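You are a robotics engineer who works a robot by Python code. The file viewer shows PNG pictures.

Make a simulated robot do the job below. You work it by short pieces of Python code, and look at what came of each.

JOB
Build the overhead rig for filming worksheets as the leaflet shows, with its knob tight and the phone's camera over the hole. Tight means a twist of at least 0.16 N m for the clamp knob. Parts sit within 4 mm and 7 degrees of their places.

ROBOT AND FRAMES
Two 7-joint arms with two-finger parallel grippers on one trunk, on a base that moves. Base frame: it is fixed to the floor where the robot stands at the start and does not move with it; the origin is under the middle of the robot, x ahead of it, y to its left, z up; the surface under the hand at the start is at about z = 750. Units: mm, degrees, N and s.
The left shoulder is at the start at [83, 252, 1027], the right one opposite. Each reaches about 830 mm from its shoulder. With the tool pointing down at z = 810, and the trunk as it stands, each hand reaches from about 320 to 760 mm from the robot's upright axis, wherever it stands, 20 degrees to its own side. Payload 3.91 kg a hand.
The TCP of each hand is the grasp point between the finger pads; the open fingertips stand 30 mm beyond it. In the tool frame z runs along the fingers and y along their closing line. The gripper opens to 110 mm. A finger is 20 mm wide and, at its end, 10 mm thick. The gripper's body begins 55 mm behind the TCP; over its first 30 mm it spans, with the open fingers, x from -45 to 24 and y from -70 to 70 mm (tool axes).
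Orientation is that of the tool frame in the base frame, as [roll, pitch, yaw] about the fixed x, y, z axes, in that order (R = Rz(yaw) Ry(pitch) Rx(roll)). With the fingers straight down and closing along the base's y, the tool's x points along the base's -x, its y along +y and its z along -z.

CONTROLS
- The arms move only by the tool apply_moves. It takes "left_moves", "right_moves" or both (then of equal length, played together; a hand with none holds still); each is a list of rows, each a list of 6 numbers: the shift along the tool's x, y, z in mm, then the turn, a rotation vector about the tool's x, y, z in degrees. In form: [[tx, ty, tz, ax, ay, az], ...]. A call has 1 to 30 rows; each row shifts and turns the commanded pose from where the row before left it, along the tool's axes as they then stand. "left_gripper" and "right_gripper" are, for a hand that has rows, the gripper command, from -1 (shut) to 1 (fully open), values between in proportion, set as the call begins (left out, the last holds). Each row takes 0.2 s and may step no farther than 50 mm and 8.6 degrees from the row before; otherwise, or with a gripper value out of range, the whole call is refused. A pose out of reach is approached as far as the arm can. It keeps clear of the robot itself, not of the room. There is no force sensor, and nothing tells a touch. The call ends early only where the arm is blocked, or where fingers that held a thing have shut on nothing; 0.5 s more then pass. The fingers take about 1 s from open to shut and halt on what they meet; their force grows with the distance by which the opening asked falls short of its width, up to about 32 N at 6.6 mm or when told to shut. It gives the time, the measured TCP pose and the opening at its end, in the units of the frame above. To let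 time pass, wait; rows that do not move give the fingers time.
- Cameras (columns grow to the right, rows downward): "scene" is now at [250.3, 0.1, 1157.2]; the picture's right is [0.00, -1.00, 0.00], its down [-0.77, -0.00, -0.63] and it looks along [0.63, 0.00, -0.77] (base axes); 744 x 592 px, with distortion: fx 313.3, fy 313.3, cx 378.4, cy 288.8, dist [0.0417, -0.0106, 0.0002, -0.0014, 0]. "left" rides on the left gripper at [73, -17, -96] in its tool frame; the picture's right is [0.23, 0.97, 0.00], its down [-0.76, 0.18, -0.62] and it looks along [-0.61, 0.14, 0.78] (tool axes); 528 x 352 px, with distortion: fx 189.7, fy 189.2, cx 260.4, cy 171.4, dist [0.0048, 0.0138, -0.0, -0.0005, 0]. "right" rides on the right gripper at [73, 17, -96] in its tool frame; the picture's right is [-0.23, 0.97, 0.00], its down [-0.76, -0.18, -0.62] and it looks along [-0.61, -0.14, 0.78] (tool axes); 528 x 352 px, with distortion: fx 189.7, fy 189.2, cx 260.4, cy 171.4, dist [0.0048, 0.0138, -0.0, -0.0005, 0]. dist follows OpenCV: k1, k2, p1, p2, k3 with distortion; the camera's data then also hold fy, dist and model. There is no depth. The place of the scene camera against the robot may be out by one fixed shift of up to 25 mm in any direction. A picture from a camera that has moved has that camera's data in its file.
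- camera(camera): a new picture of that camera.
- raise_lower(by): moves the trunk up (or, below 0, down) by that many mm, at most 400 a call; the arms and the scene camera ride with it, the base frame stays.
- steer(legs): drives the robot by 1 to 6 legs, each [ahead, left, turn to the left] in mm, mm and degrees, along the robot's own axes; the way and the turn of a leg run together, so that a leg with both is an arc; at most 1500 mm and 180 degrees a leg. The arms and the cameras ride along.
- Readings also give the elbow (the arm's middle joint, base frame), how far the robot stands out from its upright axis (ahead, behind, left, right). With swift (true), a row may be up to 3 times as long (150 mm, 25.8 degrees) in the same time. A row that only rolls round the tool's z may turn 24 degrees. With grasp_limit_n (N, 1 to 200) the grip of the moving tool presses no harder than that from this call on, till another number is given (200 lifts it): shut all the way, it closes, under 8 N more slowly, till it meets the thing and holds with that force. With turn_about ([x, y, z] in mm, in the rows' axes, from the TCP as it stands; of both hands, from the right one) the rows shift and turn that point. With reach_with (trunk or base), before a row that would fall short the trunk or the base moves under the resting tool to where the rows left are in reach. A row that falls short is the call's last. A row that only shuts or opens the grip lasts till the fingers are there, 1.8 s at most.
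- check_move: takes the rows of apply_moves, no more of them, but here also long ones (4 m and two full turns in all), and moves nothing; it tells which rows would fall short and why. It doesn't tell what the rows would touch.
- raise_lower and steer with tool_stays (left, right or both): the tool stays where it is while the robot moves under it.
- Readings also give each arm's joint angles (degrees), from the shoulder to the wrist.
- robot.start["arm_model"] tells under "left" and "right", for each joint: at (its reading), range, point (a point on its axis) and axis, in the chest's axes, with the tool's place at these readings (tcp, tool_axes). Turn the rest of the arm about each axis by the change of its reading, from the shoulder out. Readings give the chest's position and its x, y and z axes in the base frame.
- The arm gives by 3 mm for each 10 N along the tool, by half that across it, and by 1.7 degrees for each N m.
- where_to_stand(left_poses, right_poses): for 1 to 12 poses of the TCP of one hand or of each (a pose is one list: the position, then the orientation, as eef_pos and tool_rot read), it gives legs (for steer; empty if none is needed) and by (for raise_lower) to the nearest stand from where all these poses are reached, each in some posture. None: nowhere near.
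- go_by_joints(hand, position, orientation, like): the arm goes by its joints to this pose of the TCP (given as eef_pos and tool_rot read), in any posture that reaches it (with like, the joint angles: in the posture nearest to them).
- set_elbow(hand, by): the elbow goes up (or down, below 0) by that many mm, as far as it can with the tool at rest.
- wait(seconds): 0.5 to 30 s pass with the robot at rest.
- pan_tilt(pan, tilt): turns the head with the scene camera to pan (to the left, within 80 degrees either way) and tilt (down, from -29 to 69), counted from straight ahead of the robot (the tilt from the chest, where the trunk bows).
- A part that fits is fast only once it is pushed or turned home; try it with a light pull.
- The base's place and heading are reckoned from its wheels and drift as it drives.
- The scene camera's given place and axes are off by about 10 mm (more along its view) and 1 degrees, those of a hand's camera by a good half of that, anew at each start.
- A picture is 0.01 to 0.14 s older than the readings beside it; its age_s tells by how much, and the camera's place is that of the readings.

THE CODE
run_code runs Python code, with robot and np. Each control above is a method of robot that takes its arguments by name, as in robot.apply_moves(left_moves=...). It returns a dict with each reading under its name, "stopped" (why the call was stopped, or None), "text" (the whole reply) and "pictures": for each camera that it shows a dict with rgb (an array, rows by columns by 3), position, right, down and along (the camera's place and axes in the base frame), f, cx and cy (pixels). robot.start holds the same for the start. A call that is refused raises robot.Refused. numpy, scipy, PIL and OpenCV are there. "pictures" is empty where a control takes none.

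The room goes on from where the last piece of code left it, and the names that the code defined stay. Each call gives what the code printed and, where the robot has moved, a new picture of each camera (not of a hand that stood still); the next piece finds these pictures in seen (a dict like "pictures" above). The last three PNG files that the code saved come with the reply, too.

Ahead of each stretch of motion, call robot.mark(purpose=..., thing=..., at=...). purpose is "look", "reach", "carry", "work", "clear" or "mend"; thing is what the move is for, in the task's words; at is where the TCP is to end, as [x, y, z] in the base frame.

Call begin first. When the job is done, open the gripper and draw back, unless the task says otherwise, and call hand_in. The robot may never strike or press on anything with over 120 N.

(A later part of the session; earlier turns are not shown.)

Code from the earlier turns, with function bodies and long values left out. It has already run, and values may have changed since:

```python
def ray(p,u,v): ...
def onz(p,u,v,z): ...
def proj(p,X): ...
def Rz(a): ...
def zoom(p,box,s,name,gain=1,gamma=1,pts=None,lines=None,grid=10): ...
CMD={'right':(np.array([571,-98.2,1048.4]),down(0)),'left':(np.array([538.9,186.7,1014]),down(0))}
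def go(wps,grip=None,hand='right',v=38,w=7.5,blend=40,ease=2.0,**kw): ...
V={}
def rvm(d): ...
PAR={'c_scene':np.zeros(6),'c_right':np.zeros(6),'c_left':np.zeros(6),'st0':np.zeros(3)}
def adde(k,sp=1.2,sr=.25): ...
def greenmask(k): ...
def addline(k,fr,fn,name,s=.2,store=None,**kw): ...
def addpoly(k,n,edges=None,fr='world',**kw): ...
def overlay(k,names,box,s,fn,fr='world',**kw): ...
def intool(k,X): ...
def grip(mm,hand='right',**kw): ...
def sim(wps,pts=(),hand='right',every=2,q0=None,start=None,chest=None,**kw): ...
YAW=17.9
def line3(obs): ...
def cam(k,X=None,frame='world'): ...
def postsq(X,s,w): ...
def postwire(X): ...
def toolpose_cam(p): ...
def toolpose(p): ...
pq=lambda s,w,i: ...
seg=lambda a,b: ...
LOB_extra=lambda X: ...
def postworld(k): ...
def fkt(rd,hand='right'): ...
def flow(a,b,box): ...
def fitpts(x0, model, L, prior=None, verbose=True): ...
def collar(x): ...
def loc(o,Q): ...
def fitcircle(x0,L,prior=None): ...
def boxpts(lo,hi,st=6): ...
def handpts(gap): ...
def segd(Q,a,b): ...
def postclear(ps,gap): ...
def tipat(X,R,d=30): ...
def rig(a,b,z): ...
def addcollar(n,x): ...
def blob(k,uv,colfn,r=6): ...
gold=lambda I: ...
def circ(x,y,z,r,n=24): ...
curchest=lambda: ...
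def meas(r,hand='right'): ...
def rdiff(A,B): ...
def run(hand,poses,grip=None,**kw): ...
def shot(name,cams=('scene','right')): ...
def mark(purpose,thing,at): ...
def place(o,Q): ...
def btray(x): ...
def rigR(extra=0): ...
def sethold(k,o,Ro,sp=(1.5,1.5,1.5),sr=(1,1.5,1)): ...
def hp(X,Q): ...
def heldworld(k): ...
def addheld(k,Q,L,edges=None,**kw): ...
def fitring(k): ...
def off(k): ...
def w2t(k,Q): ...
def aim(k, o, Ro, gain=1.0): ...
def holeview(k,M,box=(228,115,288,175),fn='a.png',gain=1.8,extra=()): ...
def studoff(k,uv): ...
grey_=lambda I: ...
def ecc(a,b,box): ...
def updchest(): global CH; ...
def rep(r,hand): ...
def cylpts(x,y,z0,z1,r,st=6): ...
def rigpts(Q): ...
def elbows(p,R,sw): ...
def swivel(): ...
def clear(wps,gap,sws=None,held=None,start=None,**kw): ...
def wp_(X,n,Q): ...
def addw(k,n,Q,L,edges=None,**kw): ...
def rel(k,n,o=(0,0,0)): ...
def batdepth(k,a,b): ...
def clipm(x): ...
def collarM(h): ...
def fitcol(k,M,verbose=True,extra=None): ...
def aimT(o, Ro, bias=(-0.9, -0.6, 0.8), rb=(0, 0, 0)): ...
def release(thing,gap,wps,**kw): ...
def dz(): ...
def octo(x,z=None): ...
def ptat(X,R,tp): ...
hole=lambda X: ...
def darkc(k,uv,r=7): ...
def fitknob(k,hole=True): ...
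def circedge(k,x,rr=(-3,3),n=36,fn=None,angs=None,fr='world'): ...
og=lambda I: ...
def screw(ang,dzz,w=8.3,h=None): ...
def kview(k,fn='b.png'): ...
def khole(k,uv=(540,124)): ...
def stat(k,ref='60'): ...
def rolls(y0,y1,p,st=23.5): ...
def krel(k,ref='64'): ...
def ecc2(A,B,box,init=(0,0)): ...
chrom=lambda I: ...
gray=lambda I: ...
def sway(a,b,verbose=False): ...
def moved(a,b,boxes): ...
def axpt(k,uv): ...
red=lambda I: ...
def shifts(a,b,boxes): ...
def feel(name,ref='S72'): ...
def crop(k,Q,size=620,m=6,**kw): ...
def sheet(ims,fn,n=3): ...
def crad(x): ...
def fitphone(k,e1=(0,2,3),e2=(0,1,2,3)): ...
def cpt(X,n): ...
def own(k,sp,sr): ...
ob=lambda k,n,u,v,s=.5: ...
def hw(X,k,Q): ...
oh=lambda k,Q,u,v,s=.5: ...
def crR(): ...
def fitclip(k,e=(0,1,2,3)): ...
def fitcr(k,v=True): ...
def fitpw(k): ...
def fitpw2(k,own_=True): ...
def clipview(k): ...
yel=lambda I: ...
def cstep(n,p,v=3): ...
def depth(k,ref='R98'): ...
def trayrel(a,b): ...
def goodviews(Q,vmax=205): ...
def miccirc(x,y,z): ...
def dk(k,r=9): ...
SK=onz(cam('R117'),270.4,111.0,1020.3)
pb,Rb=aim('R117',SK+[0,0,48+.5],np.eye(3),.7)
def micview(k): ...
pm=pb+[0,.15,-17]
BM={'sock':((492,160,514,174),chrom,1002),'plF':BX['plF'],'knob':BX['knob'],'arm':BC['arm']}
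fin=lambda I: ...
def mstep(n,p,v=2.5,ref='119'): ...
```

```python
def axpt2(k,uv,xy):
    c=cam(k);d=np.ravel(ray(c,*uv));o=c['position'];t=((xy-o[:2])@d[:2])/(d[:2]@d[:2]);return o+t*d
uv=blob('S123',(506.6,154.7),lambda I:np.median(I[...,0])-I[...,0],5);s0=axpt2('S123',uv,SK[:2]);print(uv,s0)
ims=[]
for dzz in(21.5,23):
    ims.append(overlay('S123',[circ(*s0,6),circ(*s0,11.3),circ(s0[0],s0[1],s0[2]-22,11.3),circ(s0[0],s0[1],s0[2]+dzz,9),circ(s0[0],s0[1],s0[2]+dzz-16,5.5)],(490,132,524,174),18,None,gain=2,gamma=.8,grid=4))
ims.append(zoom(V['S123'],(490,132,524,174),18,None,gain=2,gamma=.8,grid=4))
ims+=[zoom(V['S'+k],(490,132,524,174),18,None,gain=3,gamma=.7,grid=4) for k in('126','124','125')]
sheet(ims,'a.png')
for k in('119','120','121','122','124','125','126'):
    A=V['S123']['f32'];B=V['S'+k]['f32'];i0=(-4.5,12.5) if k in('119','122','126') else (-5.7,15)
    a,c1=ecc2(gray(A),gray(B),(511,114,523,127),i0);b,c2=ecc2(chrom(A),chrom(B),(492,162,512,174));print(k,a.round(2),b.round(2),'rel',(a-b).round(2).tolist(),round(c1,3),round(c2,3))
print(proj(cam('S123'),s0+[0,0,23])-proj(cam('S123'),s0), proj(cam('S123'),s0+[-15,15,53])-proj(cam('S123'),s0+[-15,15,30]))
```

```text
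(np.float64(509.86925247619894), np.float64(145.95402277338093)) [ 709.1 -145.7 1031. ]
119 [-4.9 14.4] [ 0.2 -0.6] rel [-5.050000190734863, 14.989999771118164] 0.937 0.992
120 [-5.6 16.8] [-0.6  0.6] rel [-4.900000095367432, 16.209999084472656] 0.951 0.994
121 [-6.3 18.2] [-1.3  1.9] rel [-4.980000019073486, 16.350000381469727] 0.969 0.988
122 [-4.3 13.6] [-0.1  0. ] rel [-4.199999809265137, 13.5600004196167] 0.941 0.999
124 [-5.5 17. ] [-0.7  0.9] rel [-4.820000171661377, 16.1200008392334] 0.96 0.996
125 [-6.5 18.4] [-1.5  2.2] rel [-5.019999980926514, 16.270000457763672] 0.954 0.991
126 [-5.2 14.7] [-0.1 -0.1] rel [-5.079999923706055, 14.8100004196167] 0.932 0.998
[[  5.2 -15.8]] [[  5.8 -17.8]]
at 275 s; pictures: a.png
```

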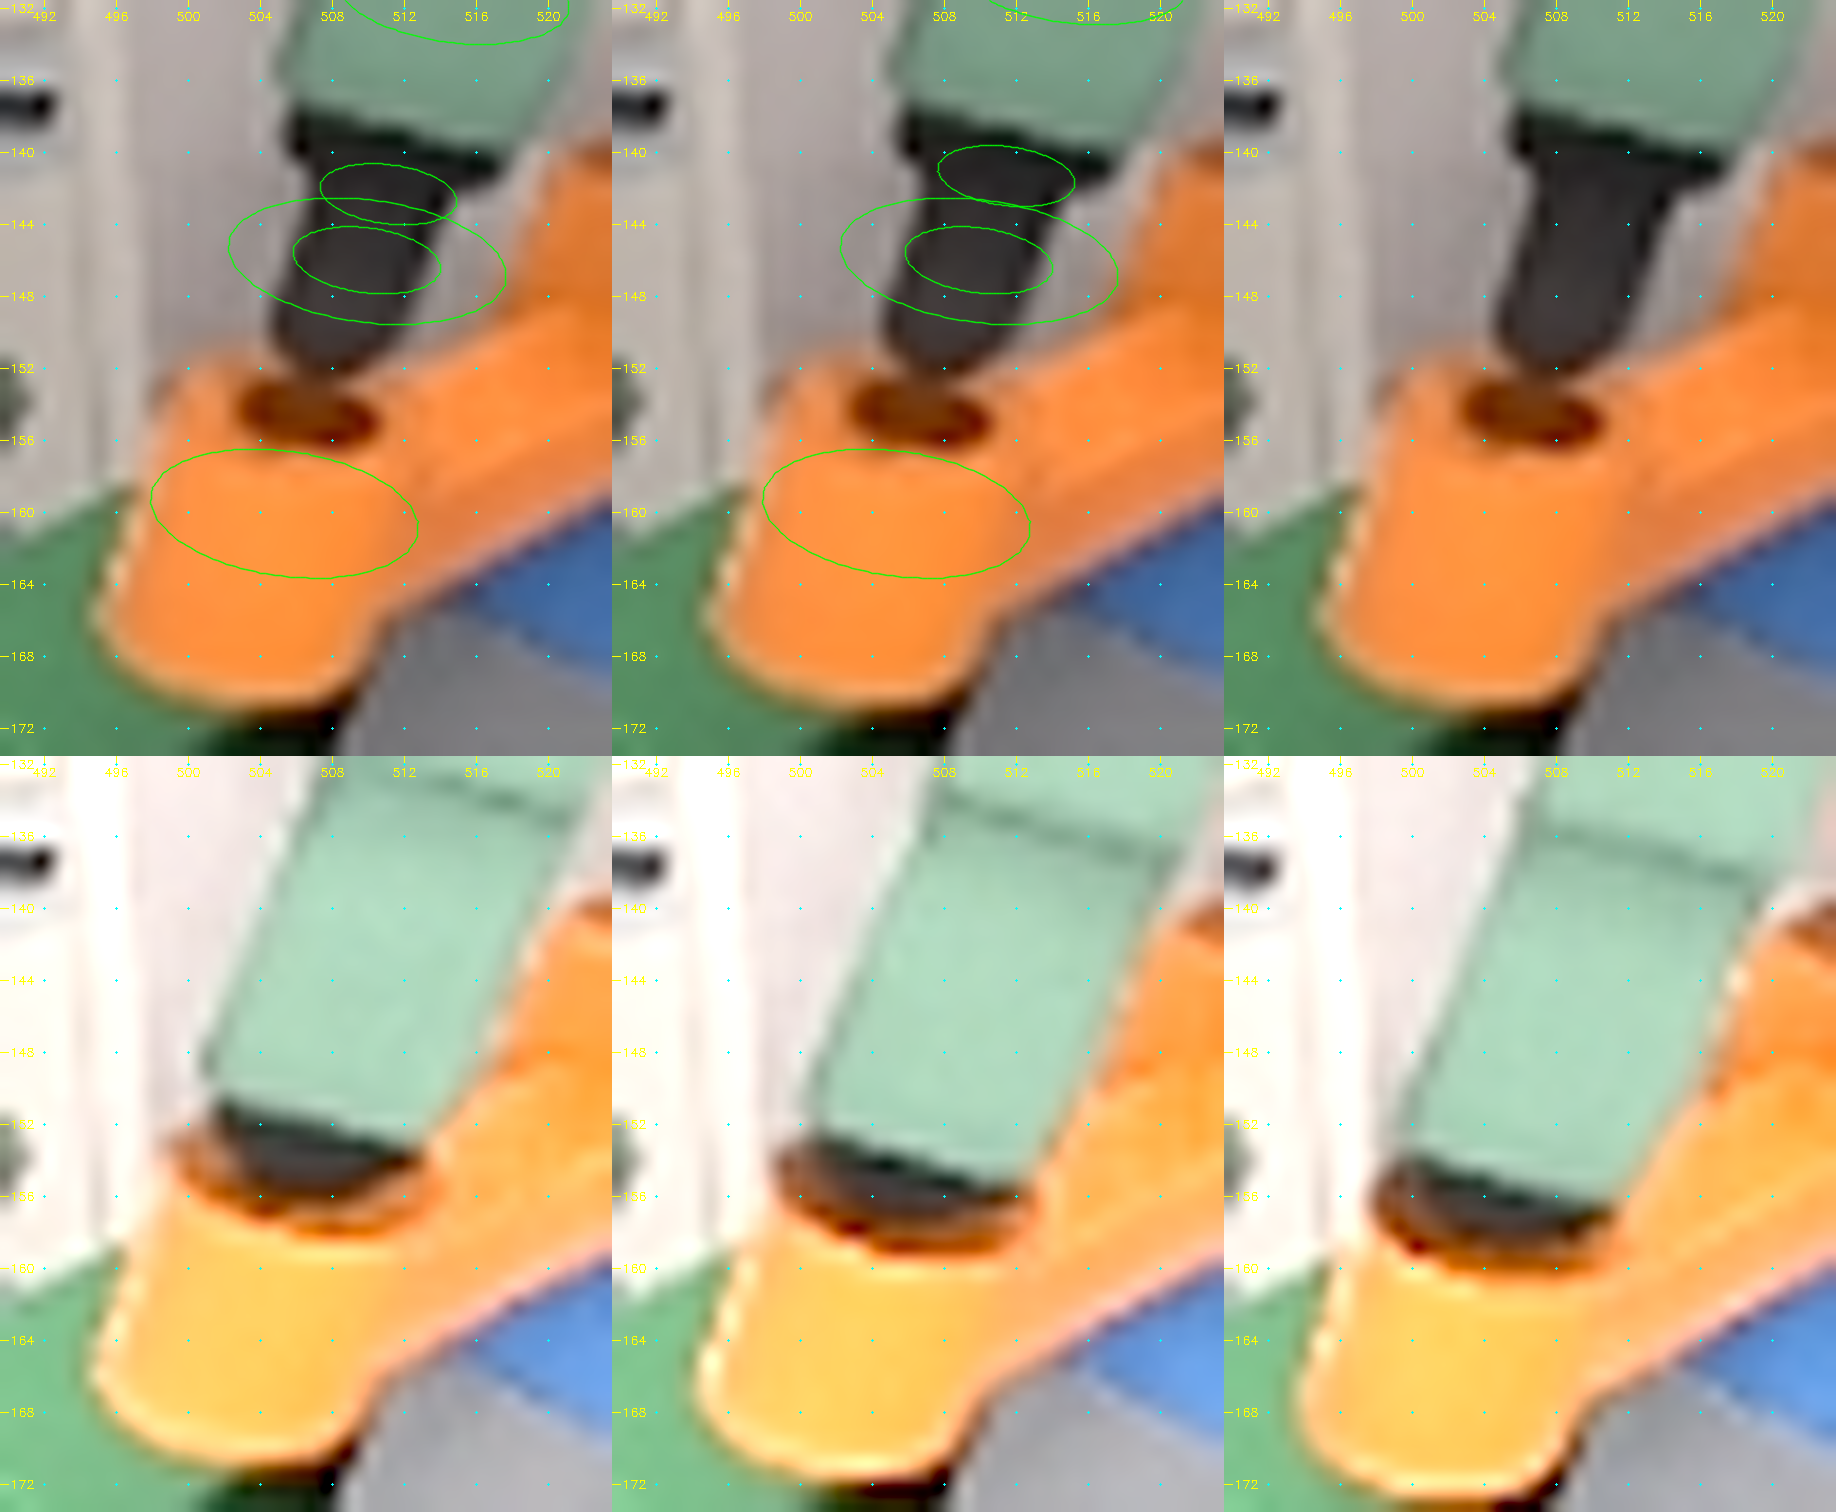

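```python
hS=hp(PAR,[0,0,-30]);S0=pm+Rb@hS
def mpose(dzz,th,db):
    R=Rz(YAW)@rvm([-th,0,0])@Rz(-YAW)@Rb;return ptat(S0+Rz(YAW)@[0,db,dzz],R,hS)
def mrel(k):
    A=V['S123']['f32'];B=V['S'+k]['f32'];z=CMD['right'][0][2];i0=np.array([-.27,.774])*(V['R123']['tp'][0][2]-V['R'+k]['tp'][0][2])
    a,c1=ecc2(gray(A),gray(B),(511,114,523,127),i0);b,c2=ecc2(chrom(A),chrom(B),(492,162,512,174));print('   depth',round(a[1]/.774-b[1]/.67,2),'socket down',round(b[1]/.67,2),round(c1,2))
def mstep2(n,W,**kw):
    go(W,**kw);shot(n);V['R'+n]['e']='e_R16';micview(n);moved('S119','S'+n,BM);mrel(n);print('   in hand',ecc('R119','R'+n,(246,142,267,176)))
mark('work','microphone',mpose(-15,3.5,1.5)[0])
go([mpose(20,.8,.3)+(7,)])
mstep2('127',[mpose(-1,.8,.3)+(4,),mpose(-5.5,1.6,.7)+(3,)],blend=1)
mstep2('128',[mpose(-10.5,2.8,1.2)+(2.5,)])
sheet([zoom(V['S'+k],(485,125,551,176),10,None,gain=2.2,gamma=.8) for k in('125','127','128')],'b.png')
```

```text
t 276.3 stop None | cmd [ 707.3 -147.8 1081.1] meas-cmd [1.9 2.8 0.6] fk-cmd [0.8 0.9 0.5] rot [-0.12, 0.11, 0.14] gap 17.5 
   q [132.8, 63.8, -82.7, 85.9, -84.5, 105.9, -13.4] elbow [433.7, -279.2, 1161.4] chest [175.3, 226.7, 1125.1]
t 278.3 stop None | cmd [ 707.  -146.9 1055.6] meas-cmd [2.5 1.  3.5] fk-cmd [0.8 1.8 3.4] rot [0.14, 0.0, -0.01] gap 17.5 
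   q [130.3, 64.9, -83.1, 88.2, -85.6, 103.1, -12.7] elbow [432.1, -282.7, 1152.9] chest [174.8, 227.0, 1125.2]
tip-socket [0.49, 0.61, -19.99] dz 3.4
S127 r0.05 sock -1.11 1.64 (0.99) | plF -0.05 -0.01 (1.00) | knob -0.58 0.17 (0.99) | arm -0.31 0.20 (1.00) | fin -1.73 2.88 (0.99)
   depth 21.45 socket down 1.49 0.95
   in hand (0.22, 0.03, 0.997)
t 279.5 stop None | cmd [ 706.6 -145.7 1050.6] meas-cmd [2.  2.1 6.2] fk-cmd [0.6 2.5 6.1] rot [0.09, -0.26, -0.0] gap 17.5 
   q [130.1, 65.0, -83.2, 89.5, -86.8, 102.8, -12.0] elbow [428.8, -281.2, 1150.1] chest [174.2, 228.0, 1125.0]
tip-socket [0.5, 1.16, -22.72] dz 6.1
S128 r0.08 sock -2.00 3.14 (0.99) | plF 0.05 -0.08 (0.99) | knob -0.78 0.26 (0.99) | arm -0.70 0.15 (1.00) | fin -2.91 4.50 (0.99)
   depth 22.29 socket down 3.94 0.93
   in hand (0.36, 0.05, 0.994)
at 279 s; pictures: scene, right, a.png, b.png
```

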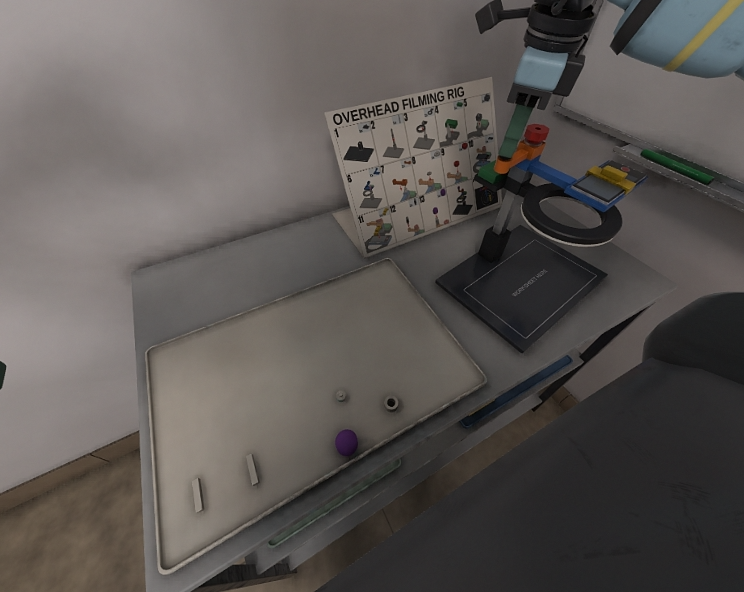

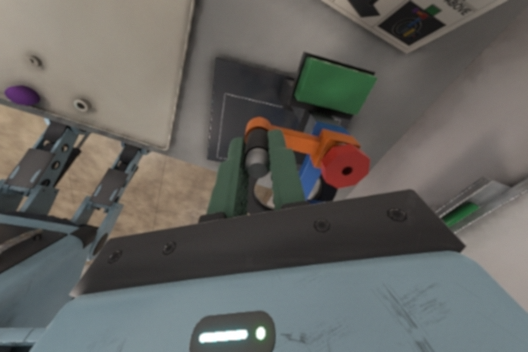

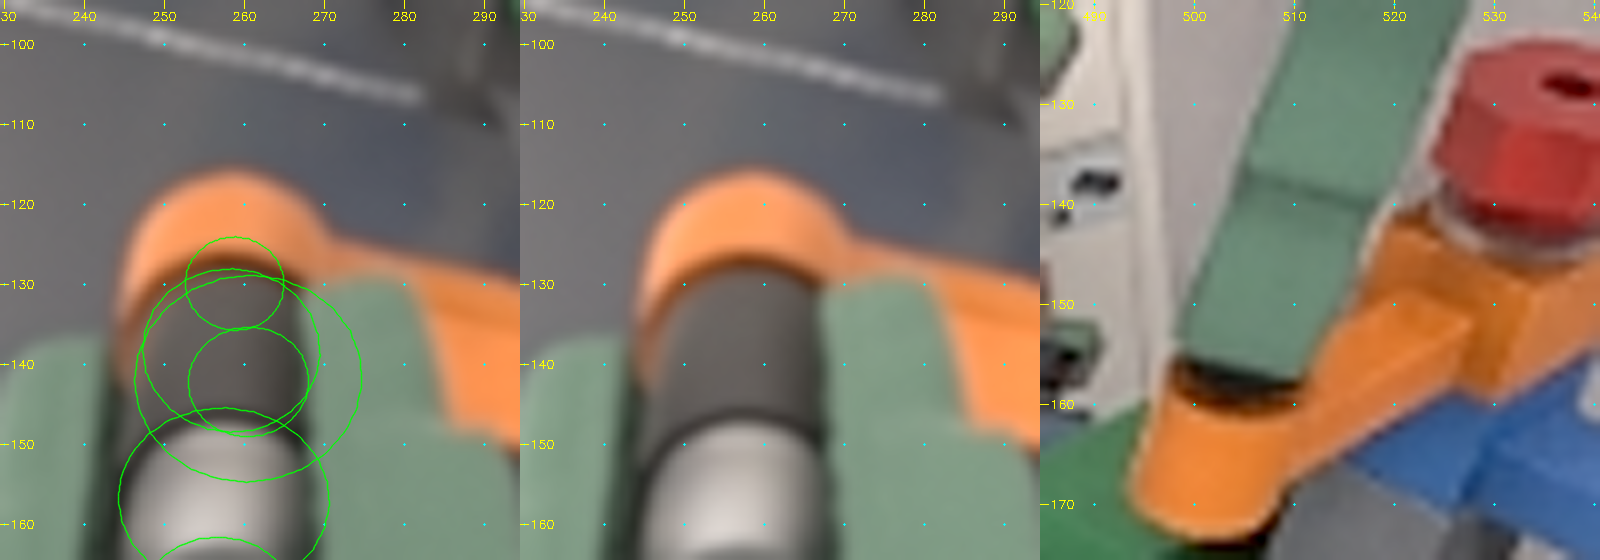

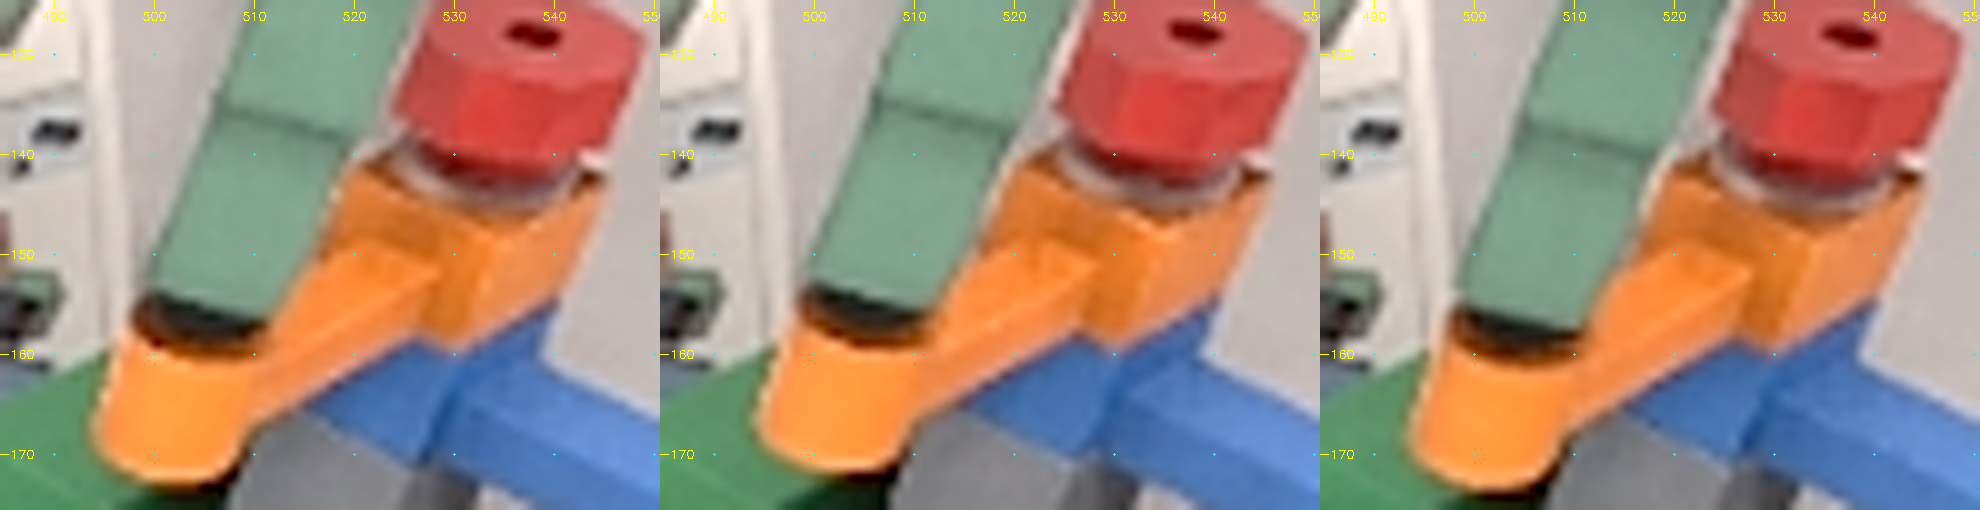

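```python
mstep2('129',[mpose(-15,3.6,1.6)+(2.5,)])
mstep2('130',[mpose(-5.5,1.8,.7)+(3.5,),mpose(.5,.8,.3)+(2.5,)],blend=1)
sheet([zoom(V['S'+k],(485,125,551,176),10,None,gain=2.2,gamma=.8) for k in('126','129','130')],'b.png')
```

```text
t 280.5 stop None | cmd [ 706.3 -144.7 1046.1] meas-cmd [1.2 3.4 9.1] fk-cmd [0.7 2.5 9.1] rot [-0.14, -0.3, -0.06] gap 17.5 
   q [130.0, 64.9, -83.4, 90.1, -87.7, 102.8, -11.6] elbow [428.8, -281.2, 1150.1] chest [173.7, 228.4, 1125.0]
tip-socket [0.63, 1.34, -24.91] dz 9.1
S129 r0.11 sock -2.30 4.12 (0.99) | plF 0.01 -0.05 (0.99) | knob -0.94 0.34 (0.99) | arm -0.65 0.25 (1.00) | fin -3.60 5.73 (0.99)
   depth 22.84 socket down 5.35 0.91
   in hand (0.45, 0.1, 0.992)
t 282.6 stop None | cmd [ 707.3 -147.8 1061.6] meas-cmd [2.6 2.  0.4] fk-cmd [2.  1.  2.1] rot [-0.12, -0.03, 0.03] gap 17.5 
   q [133.3, 64.8, -86.1, 87.2, -84.0, 102.7, -13.4] elbow [428.3, -281.4, 1158.0] chest [174.8, 228.4, 1124.5]
tip-socket [1.09, -0.12, -15.53] dz 2.1
S130 r0.07 sock -0.71 0.27 (1.00) | plF 0.01 -0.04 (0.98) | knob -0.19 0.03 (0.99) | arm 0.08 -0.16 (1.00) | fin -0.88 0.45 (1.00)
   depth 19.62 socket down -1.98 0.92
   in hand (0.17, 0.03, 0.998)
at 283 s; pictures: scene, right, a.png, b.png
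```

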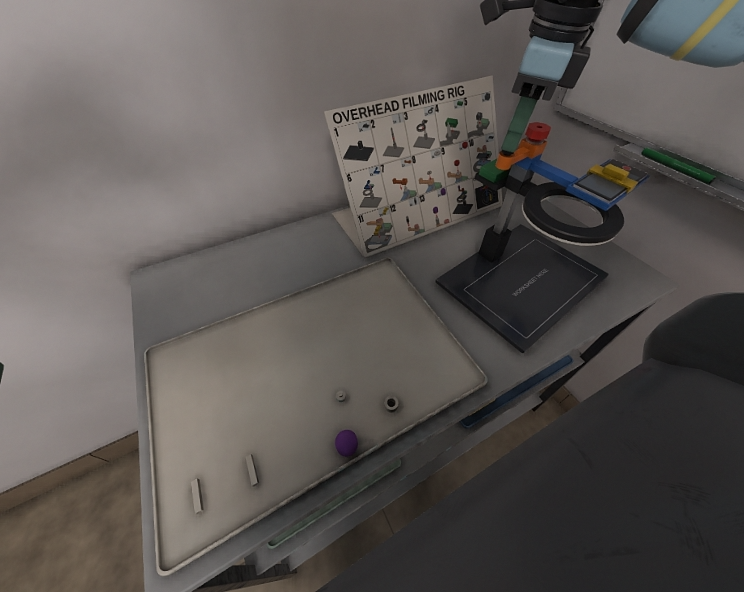

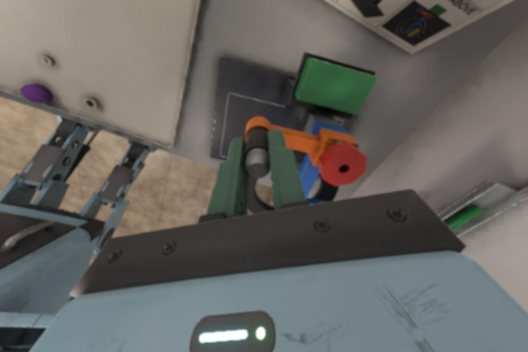

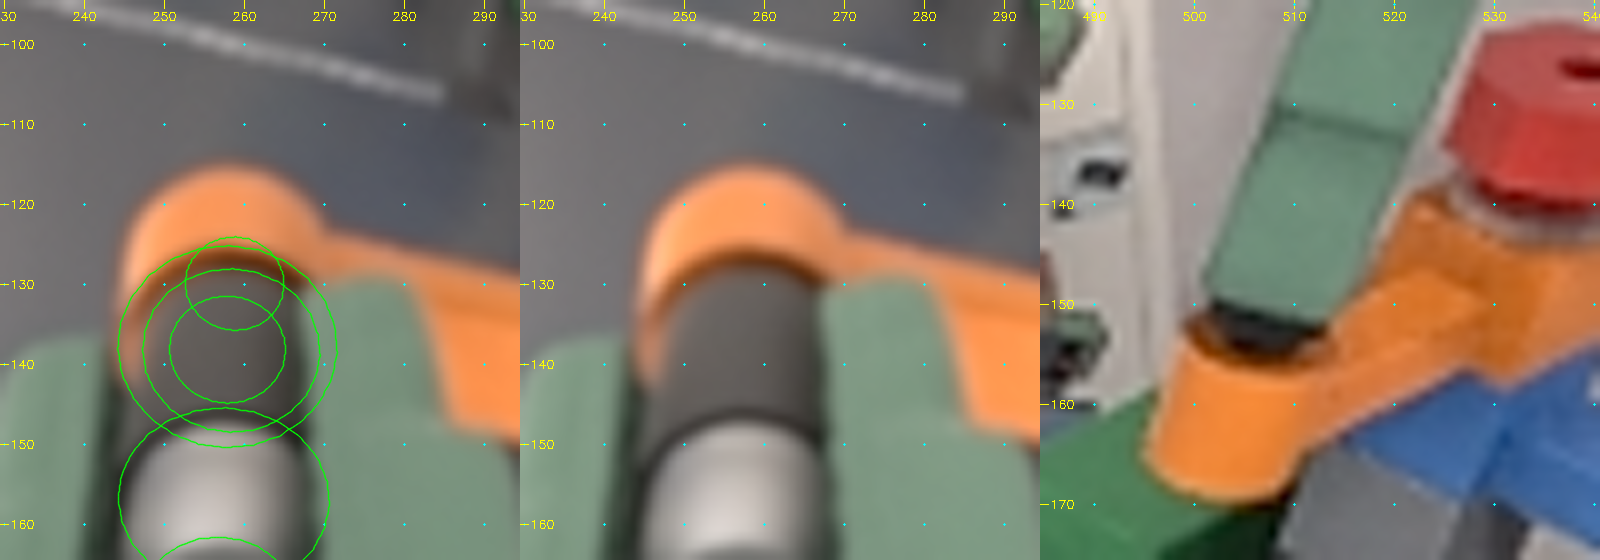

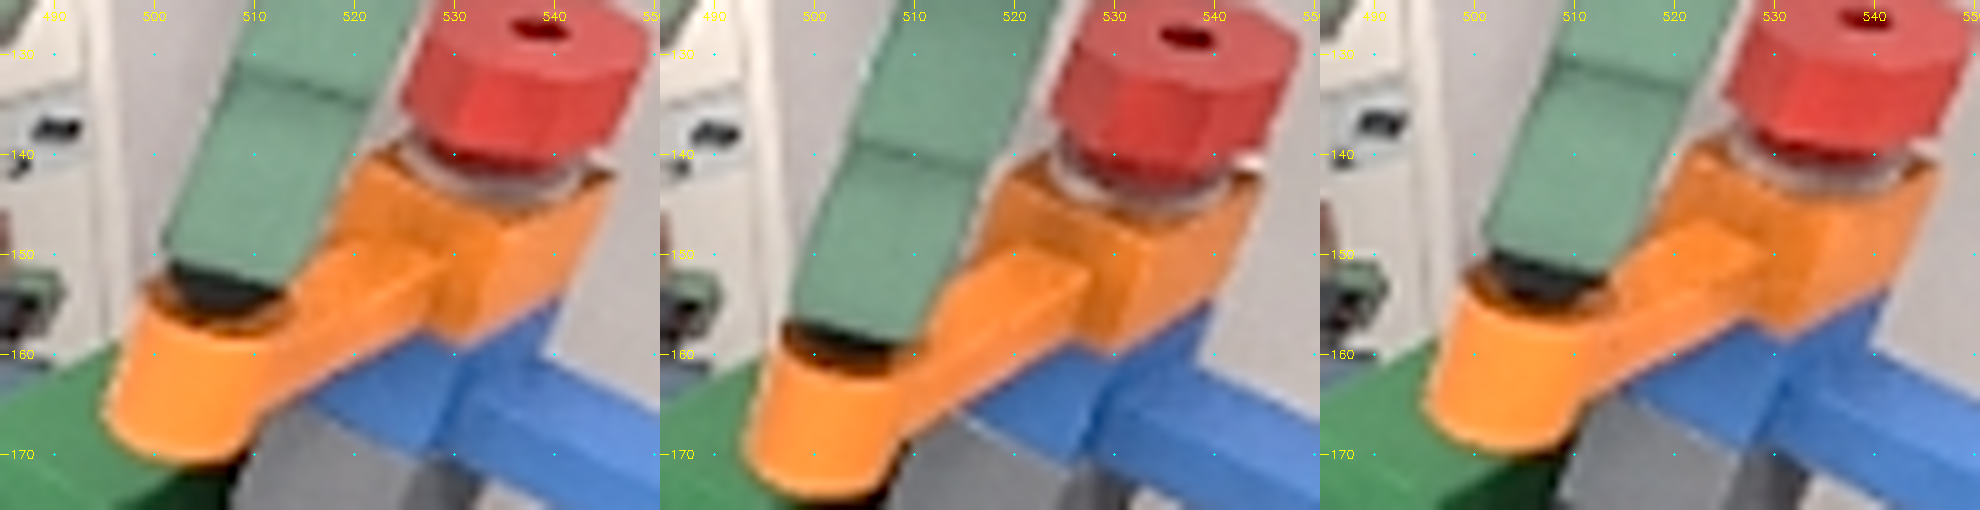

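```python
import inspect
zoom(V['S130'],(0,0,744,592),2,'a.png')
zoom(V['R130'],(0,0,528,352),2,'b.png')
zoom(V['S1'],(0,0,744,592),2,'c.png')
print(robot.start['text'][:3000])
```

```text
time: 0.0
left_eef_pos: [388.6, 186.7, 1014.2]
left_tool_rot: [-180.0, 0.0, -179.9]
left_finger_gap: 110.0
left_joint angles: [133.0, 44.2, -65.2, 122.7, 113.4, -111.8, 84.6]
left_elbow: [335.9, 464.5, 1078.7]
right_eef_pos: [421.4, -97.9, 1047.4]
right_tool_rot: [180.0, 0.0, 180.0]
right_finger_gap: 109.8
right_joint angles: [135.1, 25.5, -64.3, 107.4, -69.9, 115.2, -91.2]
right_elbow: [389.5, -370.7, 1098.6]
trunk travel left (down, up): [-288.0, 226.0]
robot x, y, heading: [1.4, -0.5, -0.1]
stands out: [478.0, 317.0, 538.0, 442.0]
chest position: [64.8, -0.2, 1037.7]
chest axes: [[0.8267, 0.0, -0.5627], [0.0, 1.0, 0.0], [0.5627, 0.0, 0.8267]]
head pan, tilt: [0.1, 50.6]
at 283 s; pictures: a.png, b.png, c.png
```

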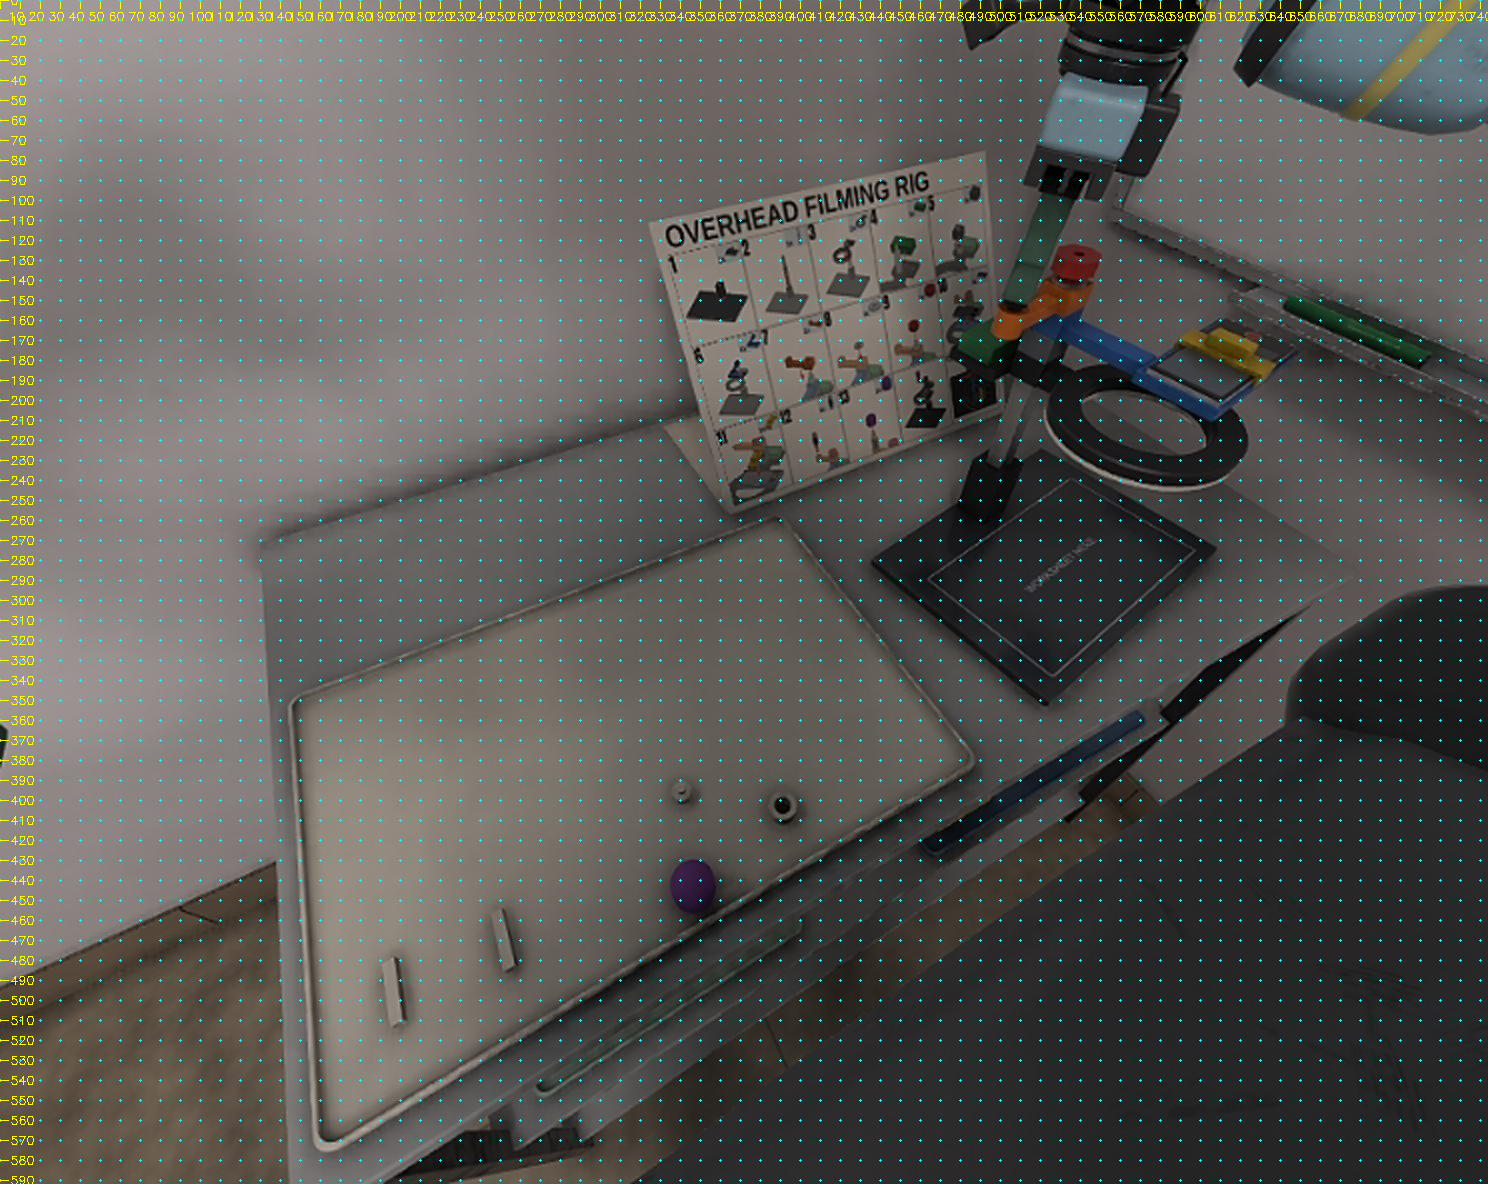

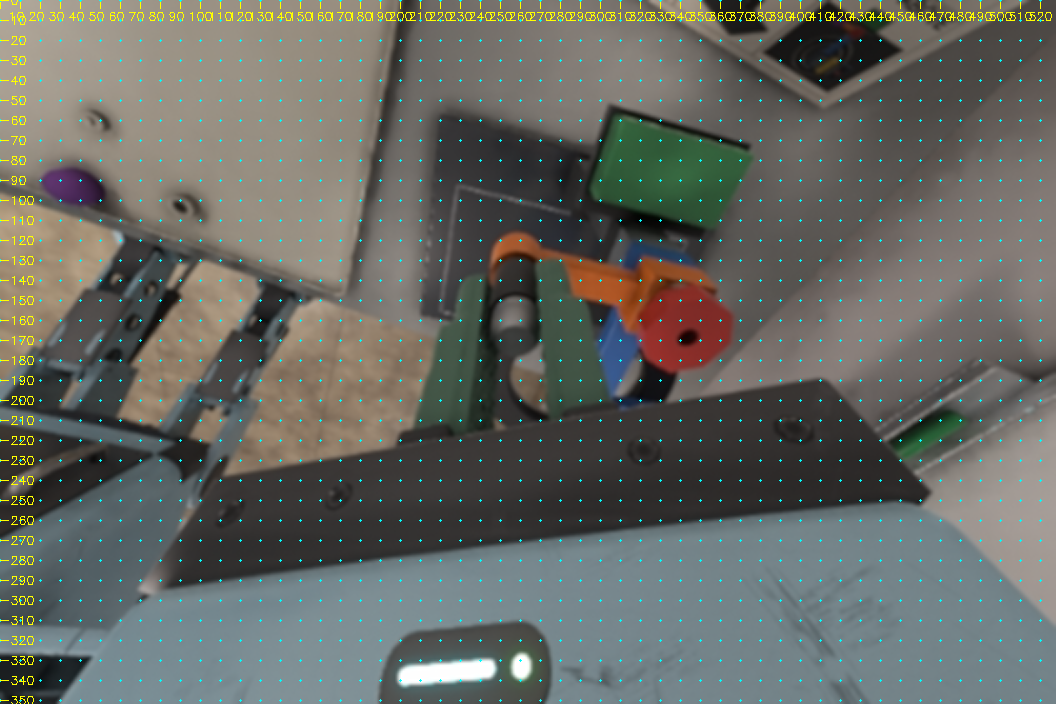

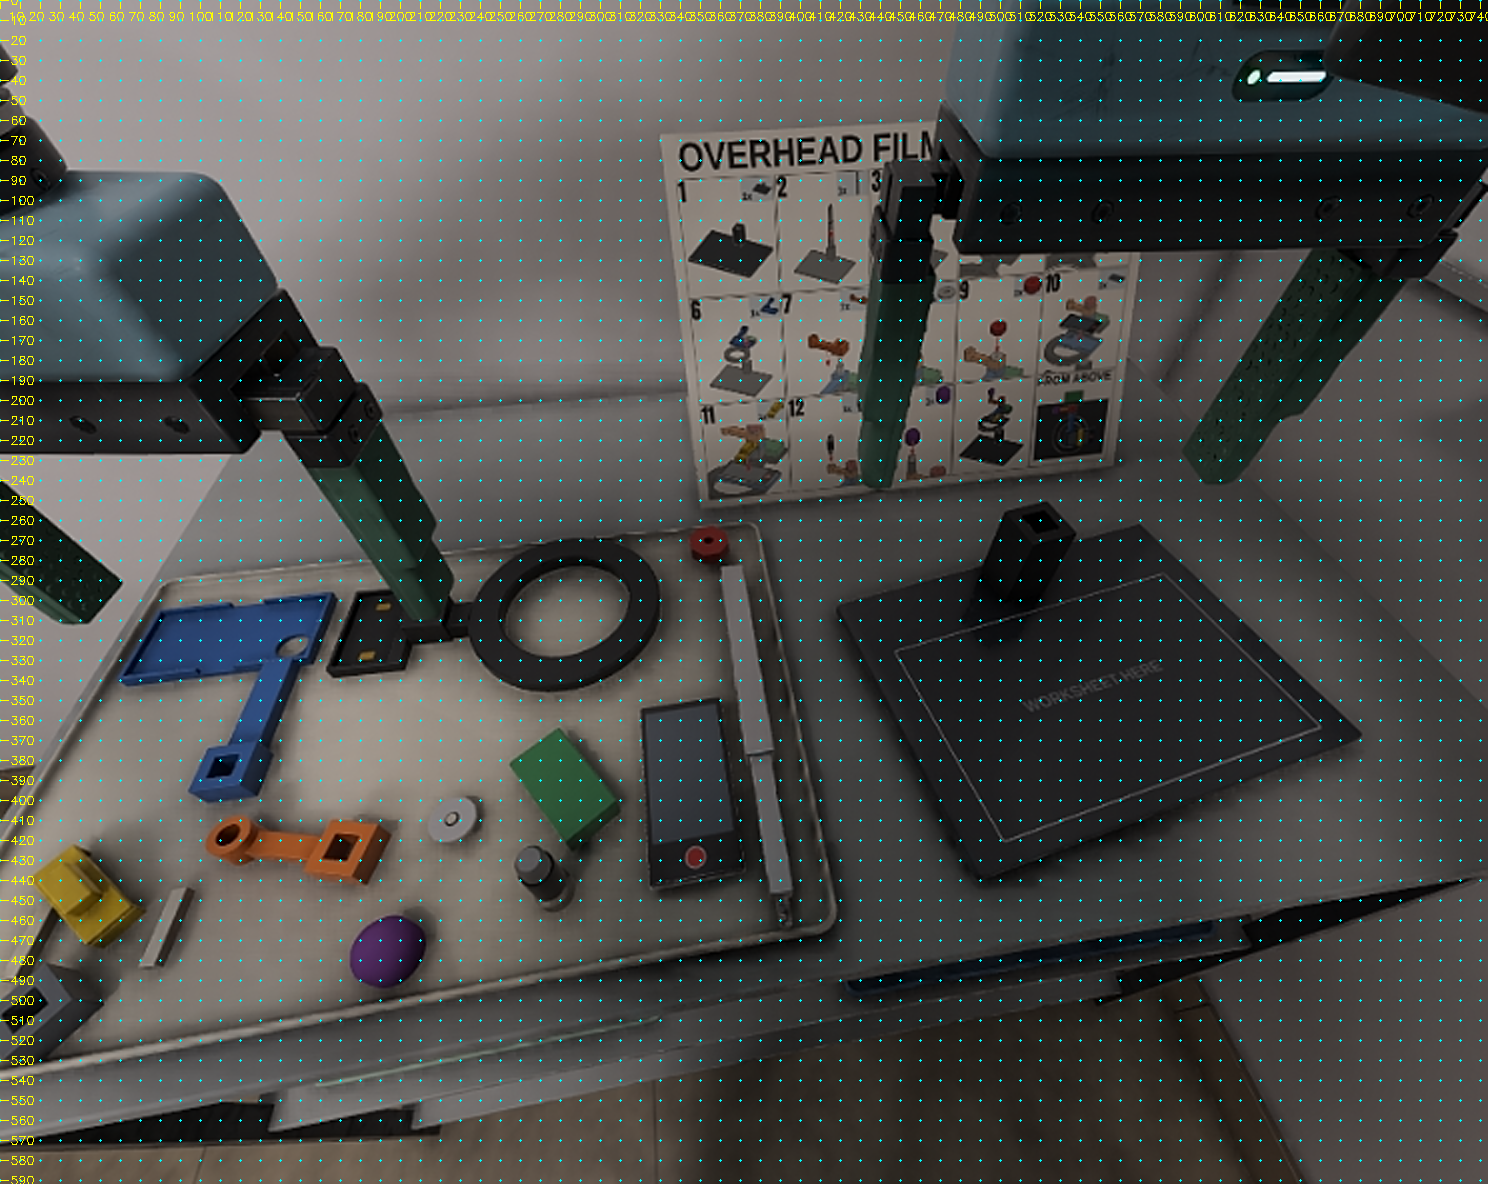

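```python
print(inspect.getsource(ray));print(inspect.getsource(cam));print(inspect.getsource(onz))
def tri2(L):
    A=np.zeros((3,3));b=np.zeros(3)
    for k,uv in L:
        c=cam(k);d=ray(c,*uv) if ray.__code__.co_argcount==3 else ray(c,uv)
        d=np.array(d).ravel();d/=np.linalg.norm(d);M=np.eye(3)-np.outer(d,d);A+=M;b+=M@c['position']
    return np.linalg.solve(A,b)
p12=tri2([('S1',(415,222)),('S130',(408,220))]);print(p12)
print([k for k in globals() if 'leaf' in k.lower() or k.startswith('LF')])
```

```text
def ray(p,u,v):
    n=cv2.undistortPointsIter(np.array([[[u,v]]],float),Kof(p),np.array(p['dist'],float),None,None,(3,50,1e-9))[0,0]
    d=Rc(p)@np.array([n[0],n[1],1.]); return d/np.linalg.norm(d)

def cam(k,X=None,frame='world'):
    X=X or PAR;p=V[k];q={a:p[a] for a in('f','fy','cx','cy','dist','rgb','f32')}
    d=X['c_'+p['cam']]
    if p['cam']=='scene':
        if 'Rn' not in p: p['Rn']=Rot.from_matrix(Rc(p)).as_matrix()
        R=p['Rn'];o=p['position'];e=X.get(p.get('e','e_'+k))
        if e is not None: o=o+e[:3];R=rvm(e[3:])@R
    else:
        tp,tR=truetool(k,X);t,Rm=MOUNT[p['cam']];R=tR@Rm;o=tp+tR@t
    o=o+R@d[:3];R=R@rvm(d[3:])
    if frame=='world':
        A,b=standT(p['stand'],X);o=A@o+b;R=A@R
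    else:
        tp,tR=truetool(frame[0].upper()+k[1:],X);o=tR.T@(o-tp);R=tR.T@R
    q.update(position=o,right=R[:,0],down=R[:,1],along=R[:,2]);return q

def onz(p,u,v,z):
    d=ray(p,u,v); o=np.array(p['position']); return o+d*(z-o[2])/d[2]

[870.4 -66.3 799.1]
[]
at 283 s; pictures: none, as the robot has not moved
```

```python
Q=np.array([p12+[a,b,c] for a in(-10,25) for b in(40,-110) for c in(-35,45)])
g=goodviews(Q);print(g[:12])
sheet([crop(k,Q,700,grid=0,gain=1.3) for _,k in g[:4]],'a.png',2)
```

```text
[(4316, 'R18'), (4090, 'R75_25'), (4070, 'R17'), (3929, 'R73_225'), (3869, 'R43'), (3448, 'R16'), (3128, 'L5'), (3128, 'L1'), (3125, 'L2'), (2841, 'R74'), (2840, 'R75_0'), (2826, 'R72')]
at 283 s; pictures: a.png
```

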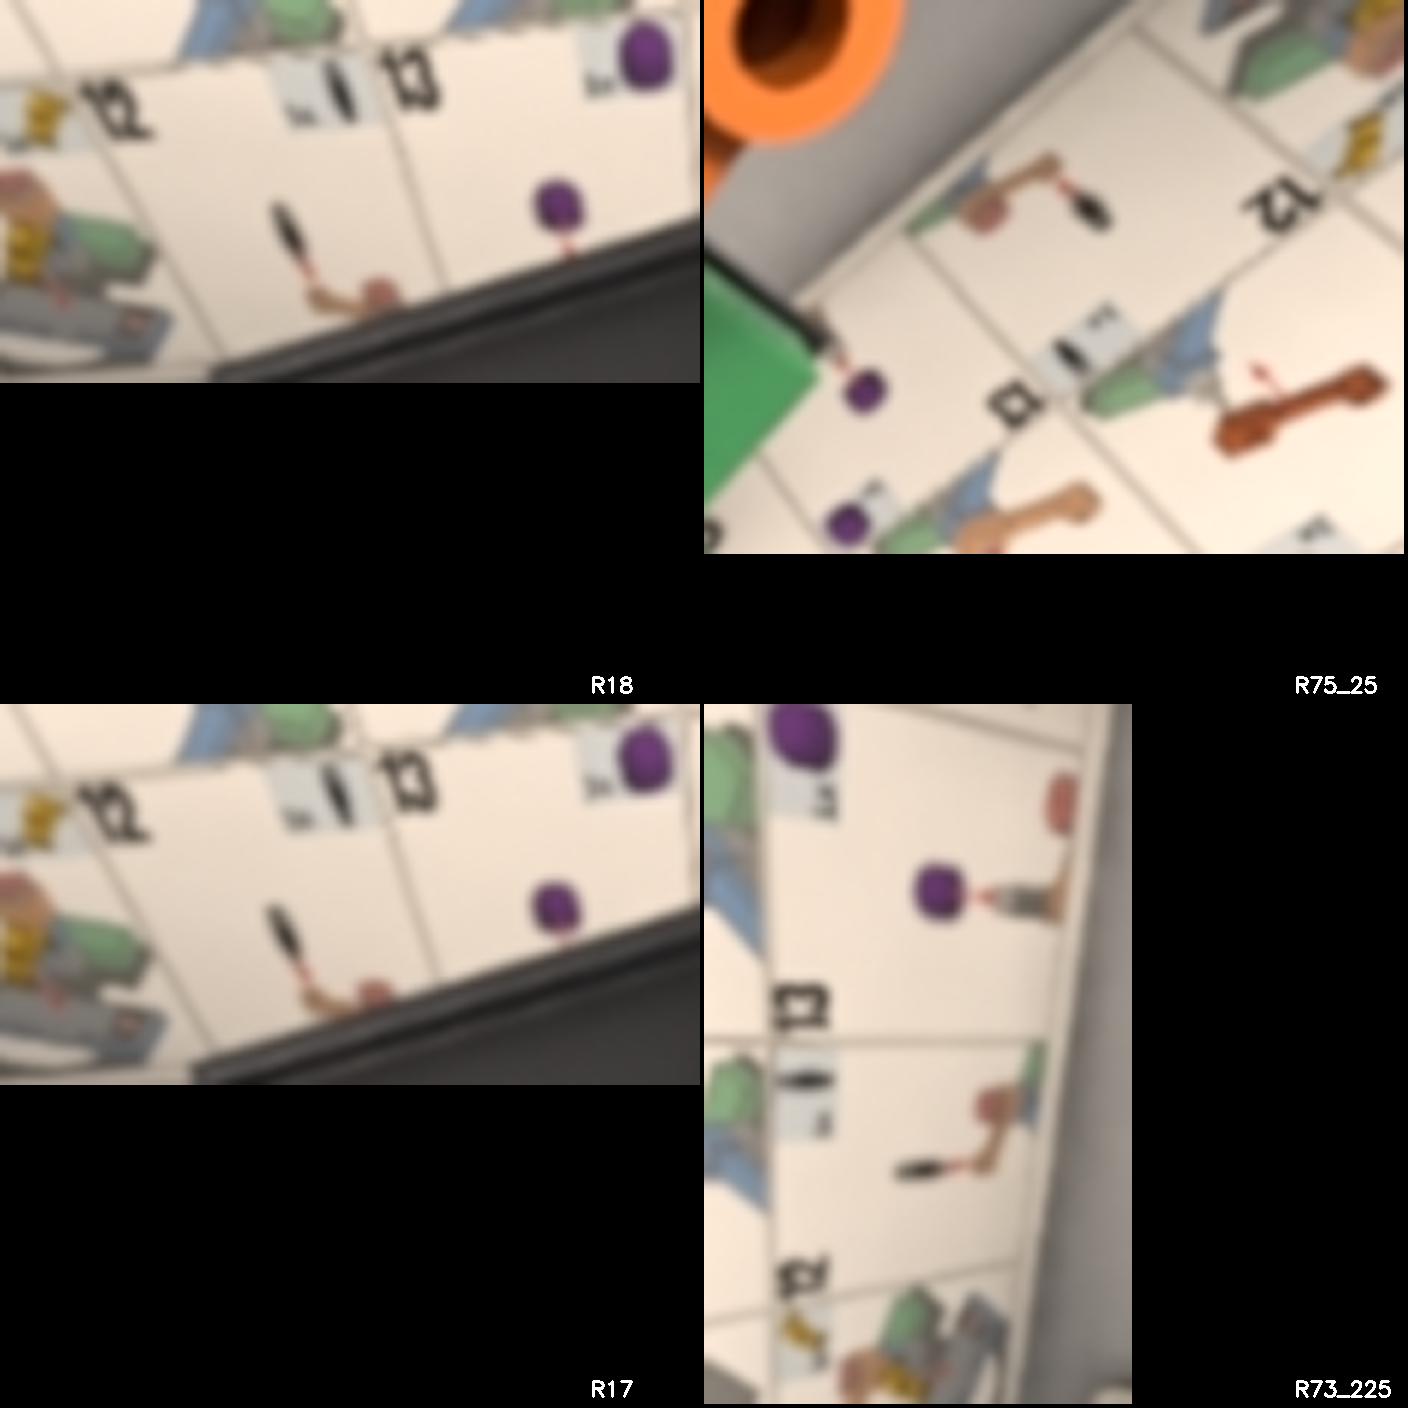

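```python
p9=tri2([('S1',(499,164)),('S130',(457,163))]);print(p9)
Q=np.array([p9+[a,b,c] for a in(-10,15) for b in(35,-35) for c in(-45,40)])
g=goodviews(Q);print(g[:8])
Q2=np.array([SK+np.array([a,b,c]) for a in(-14,14) for b in(14,-14) for c in(-5,2)]);g2=goodviews(Q2);print(g2[:8])
sheet([crop(k,Q,480,grid=0,gain=1.2) for _,k in g[:3]]+[crop(k,Q2,480,grid=0,gain=1.3,gamma=.6) for _,k in g2[:6]],'a.png',3)
```

```text
[ 937.7 -218.3  875.8]
[(4575, 'R73_255'), (3904, 'R51'), (3696, 'R75_75'), (3324, 'R50'), (3084, 'R56'), (2901, 'R55'), (2677, 'R49'), (2506, 'R52')]
[(3060, 'R75_75'), (2845, 'R40'), (2720, 'R75_25'), (2631, 'R50'), (2554, 'R75_100'), (2303, 'R56'), (2224, 'R45'), (2105, 'R55')]
at 283 s; pictures: a.png
```

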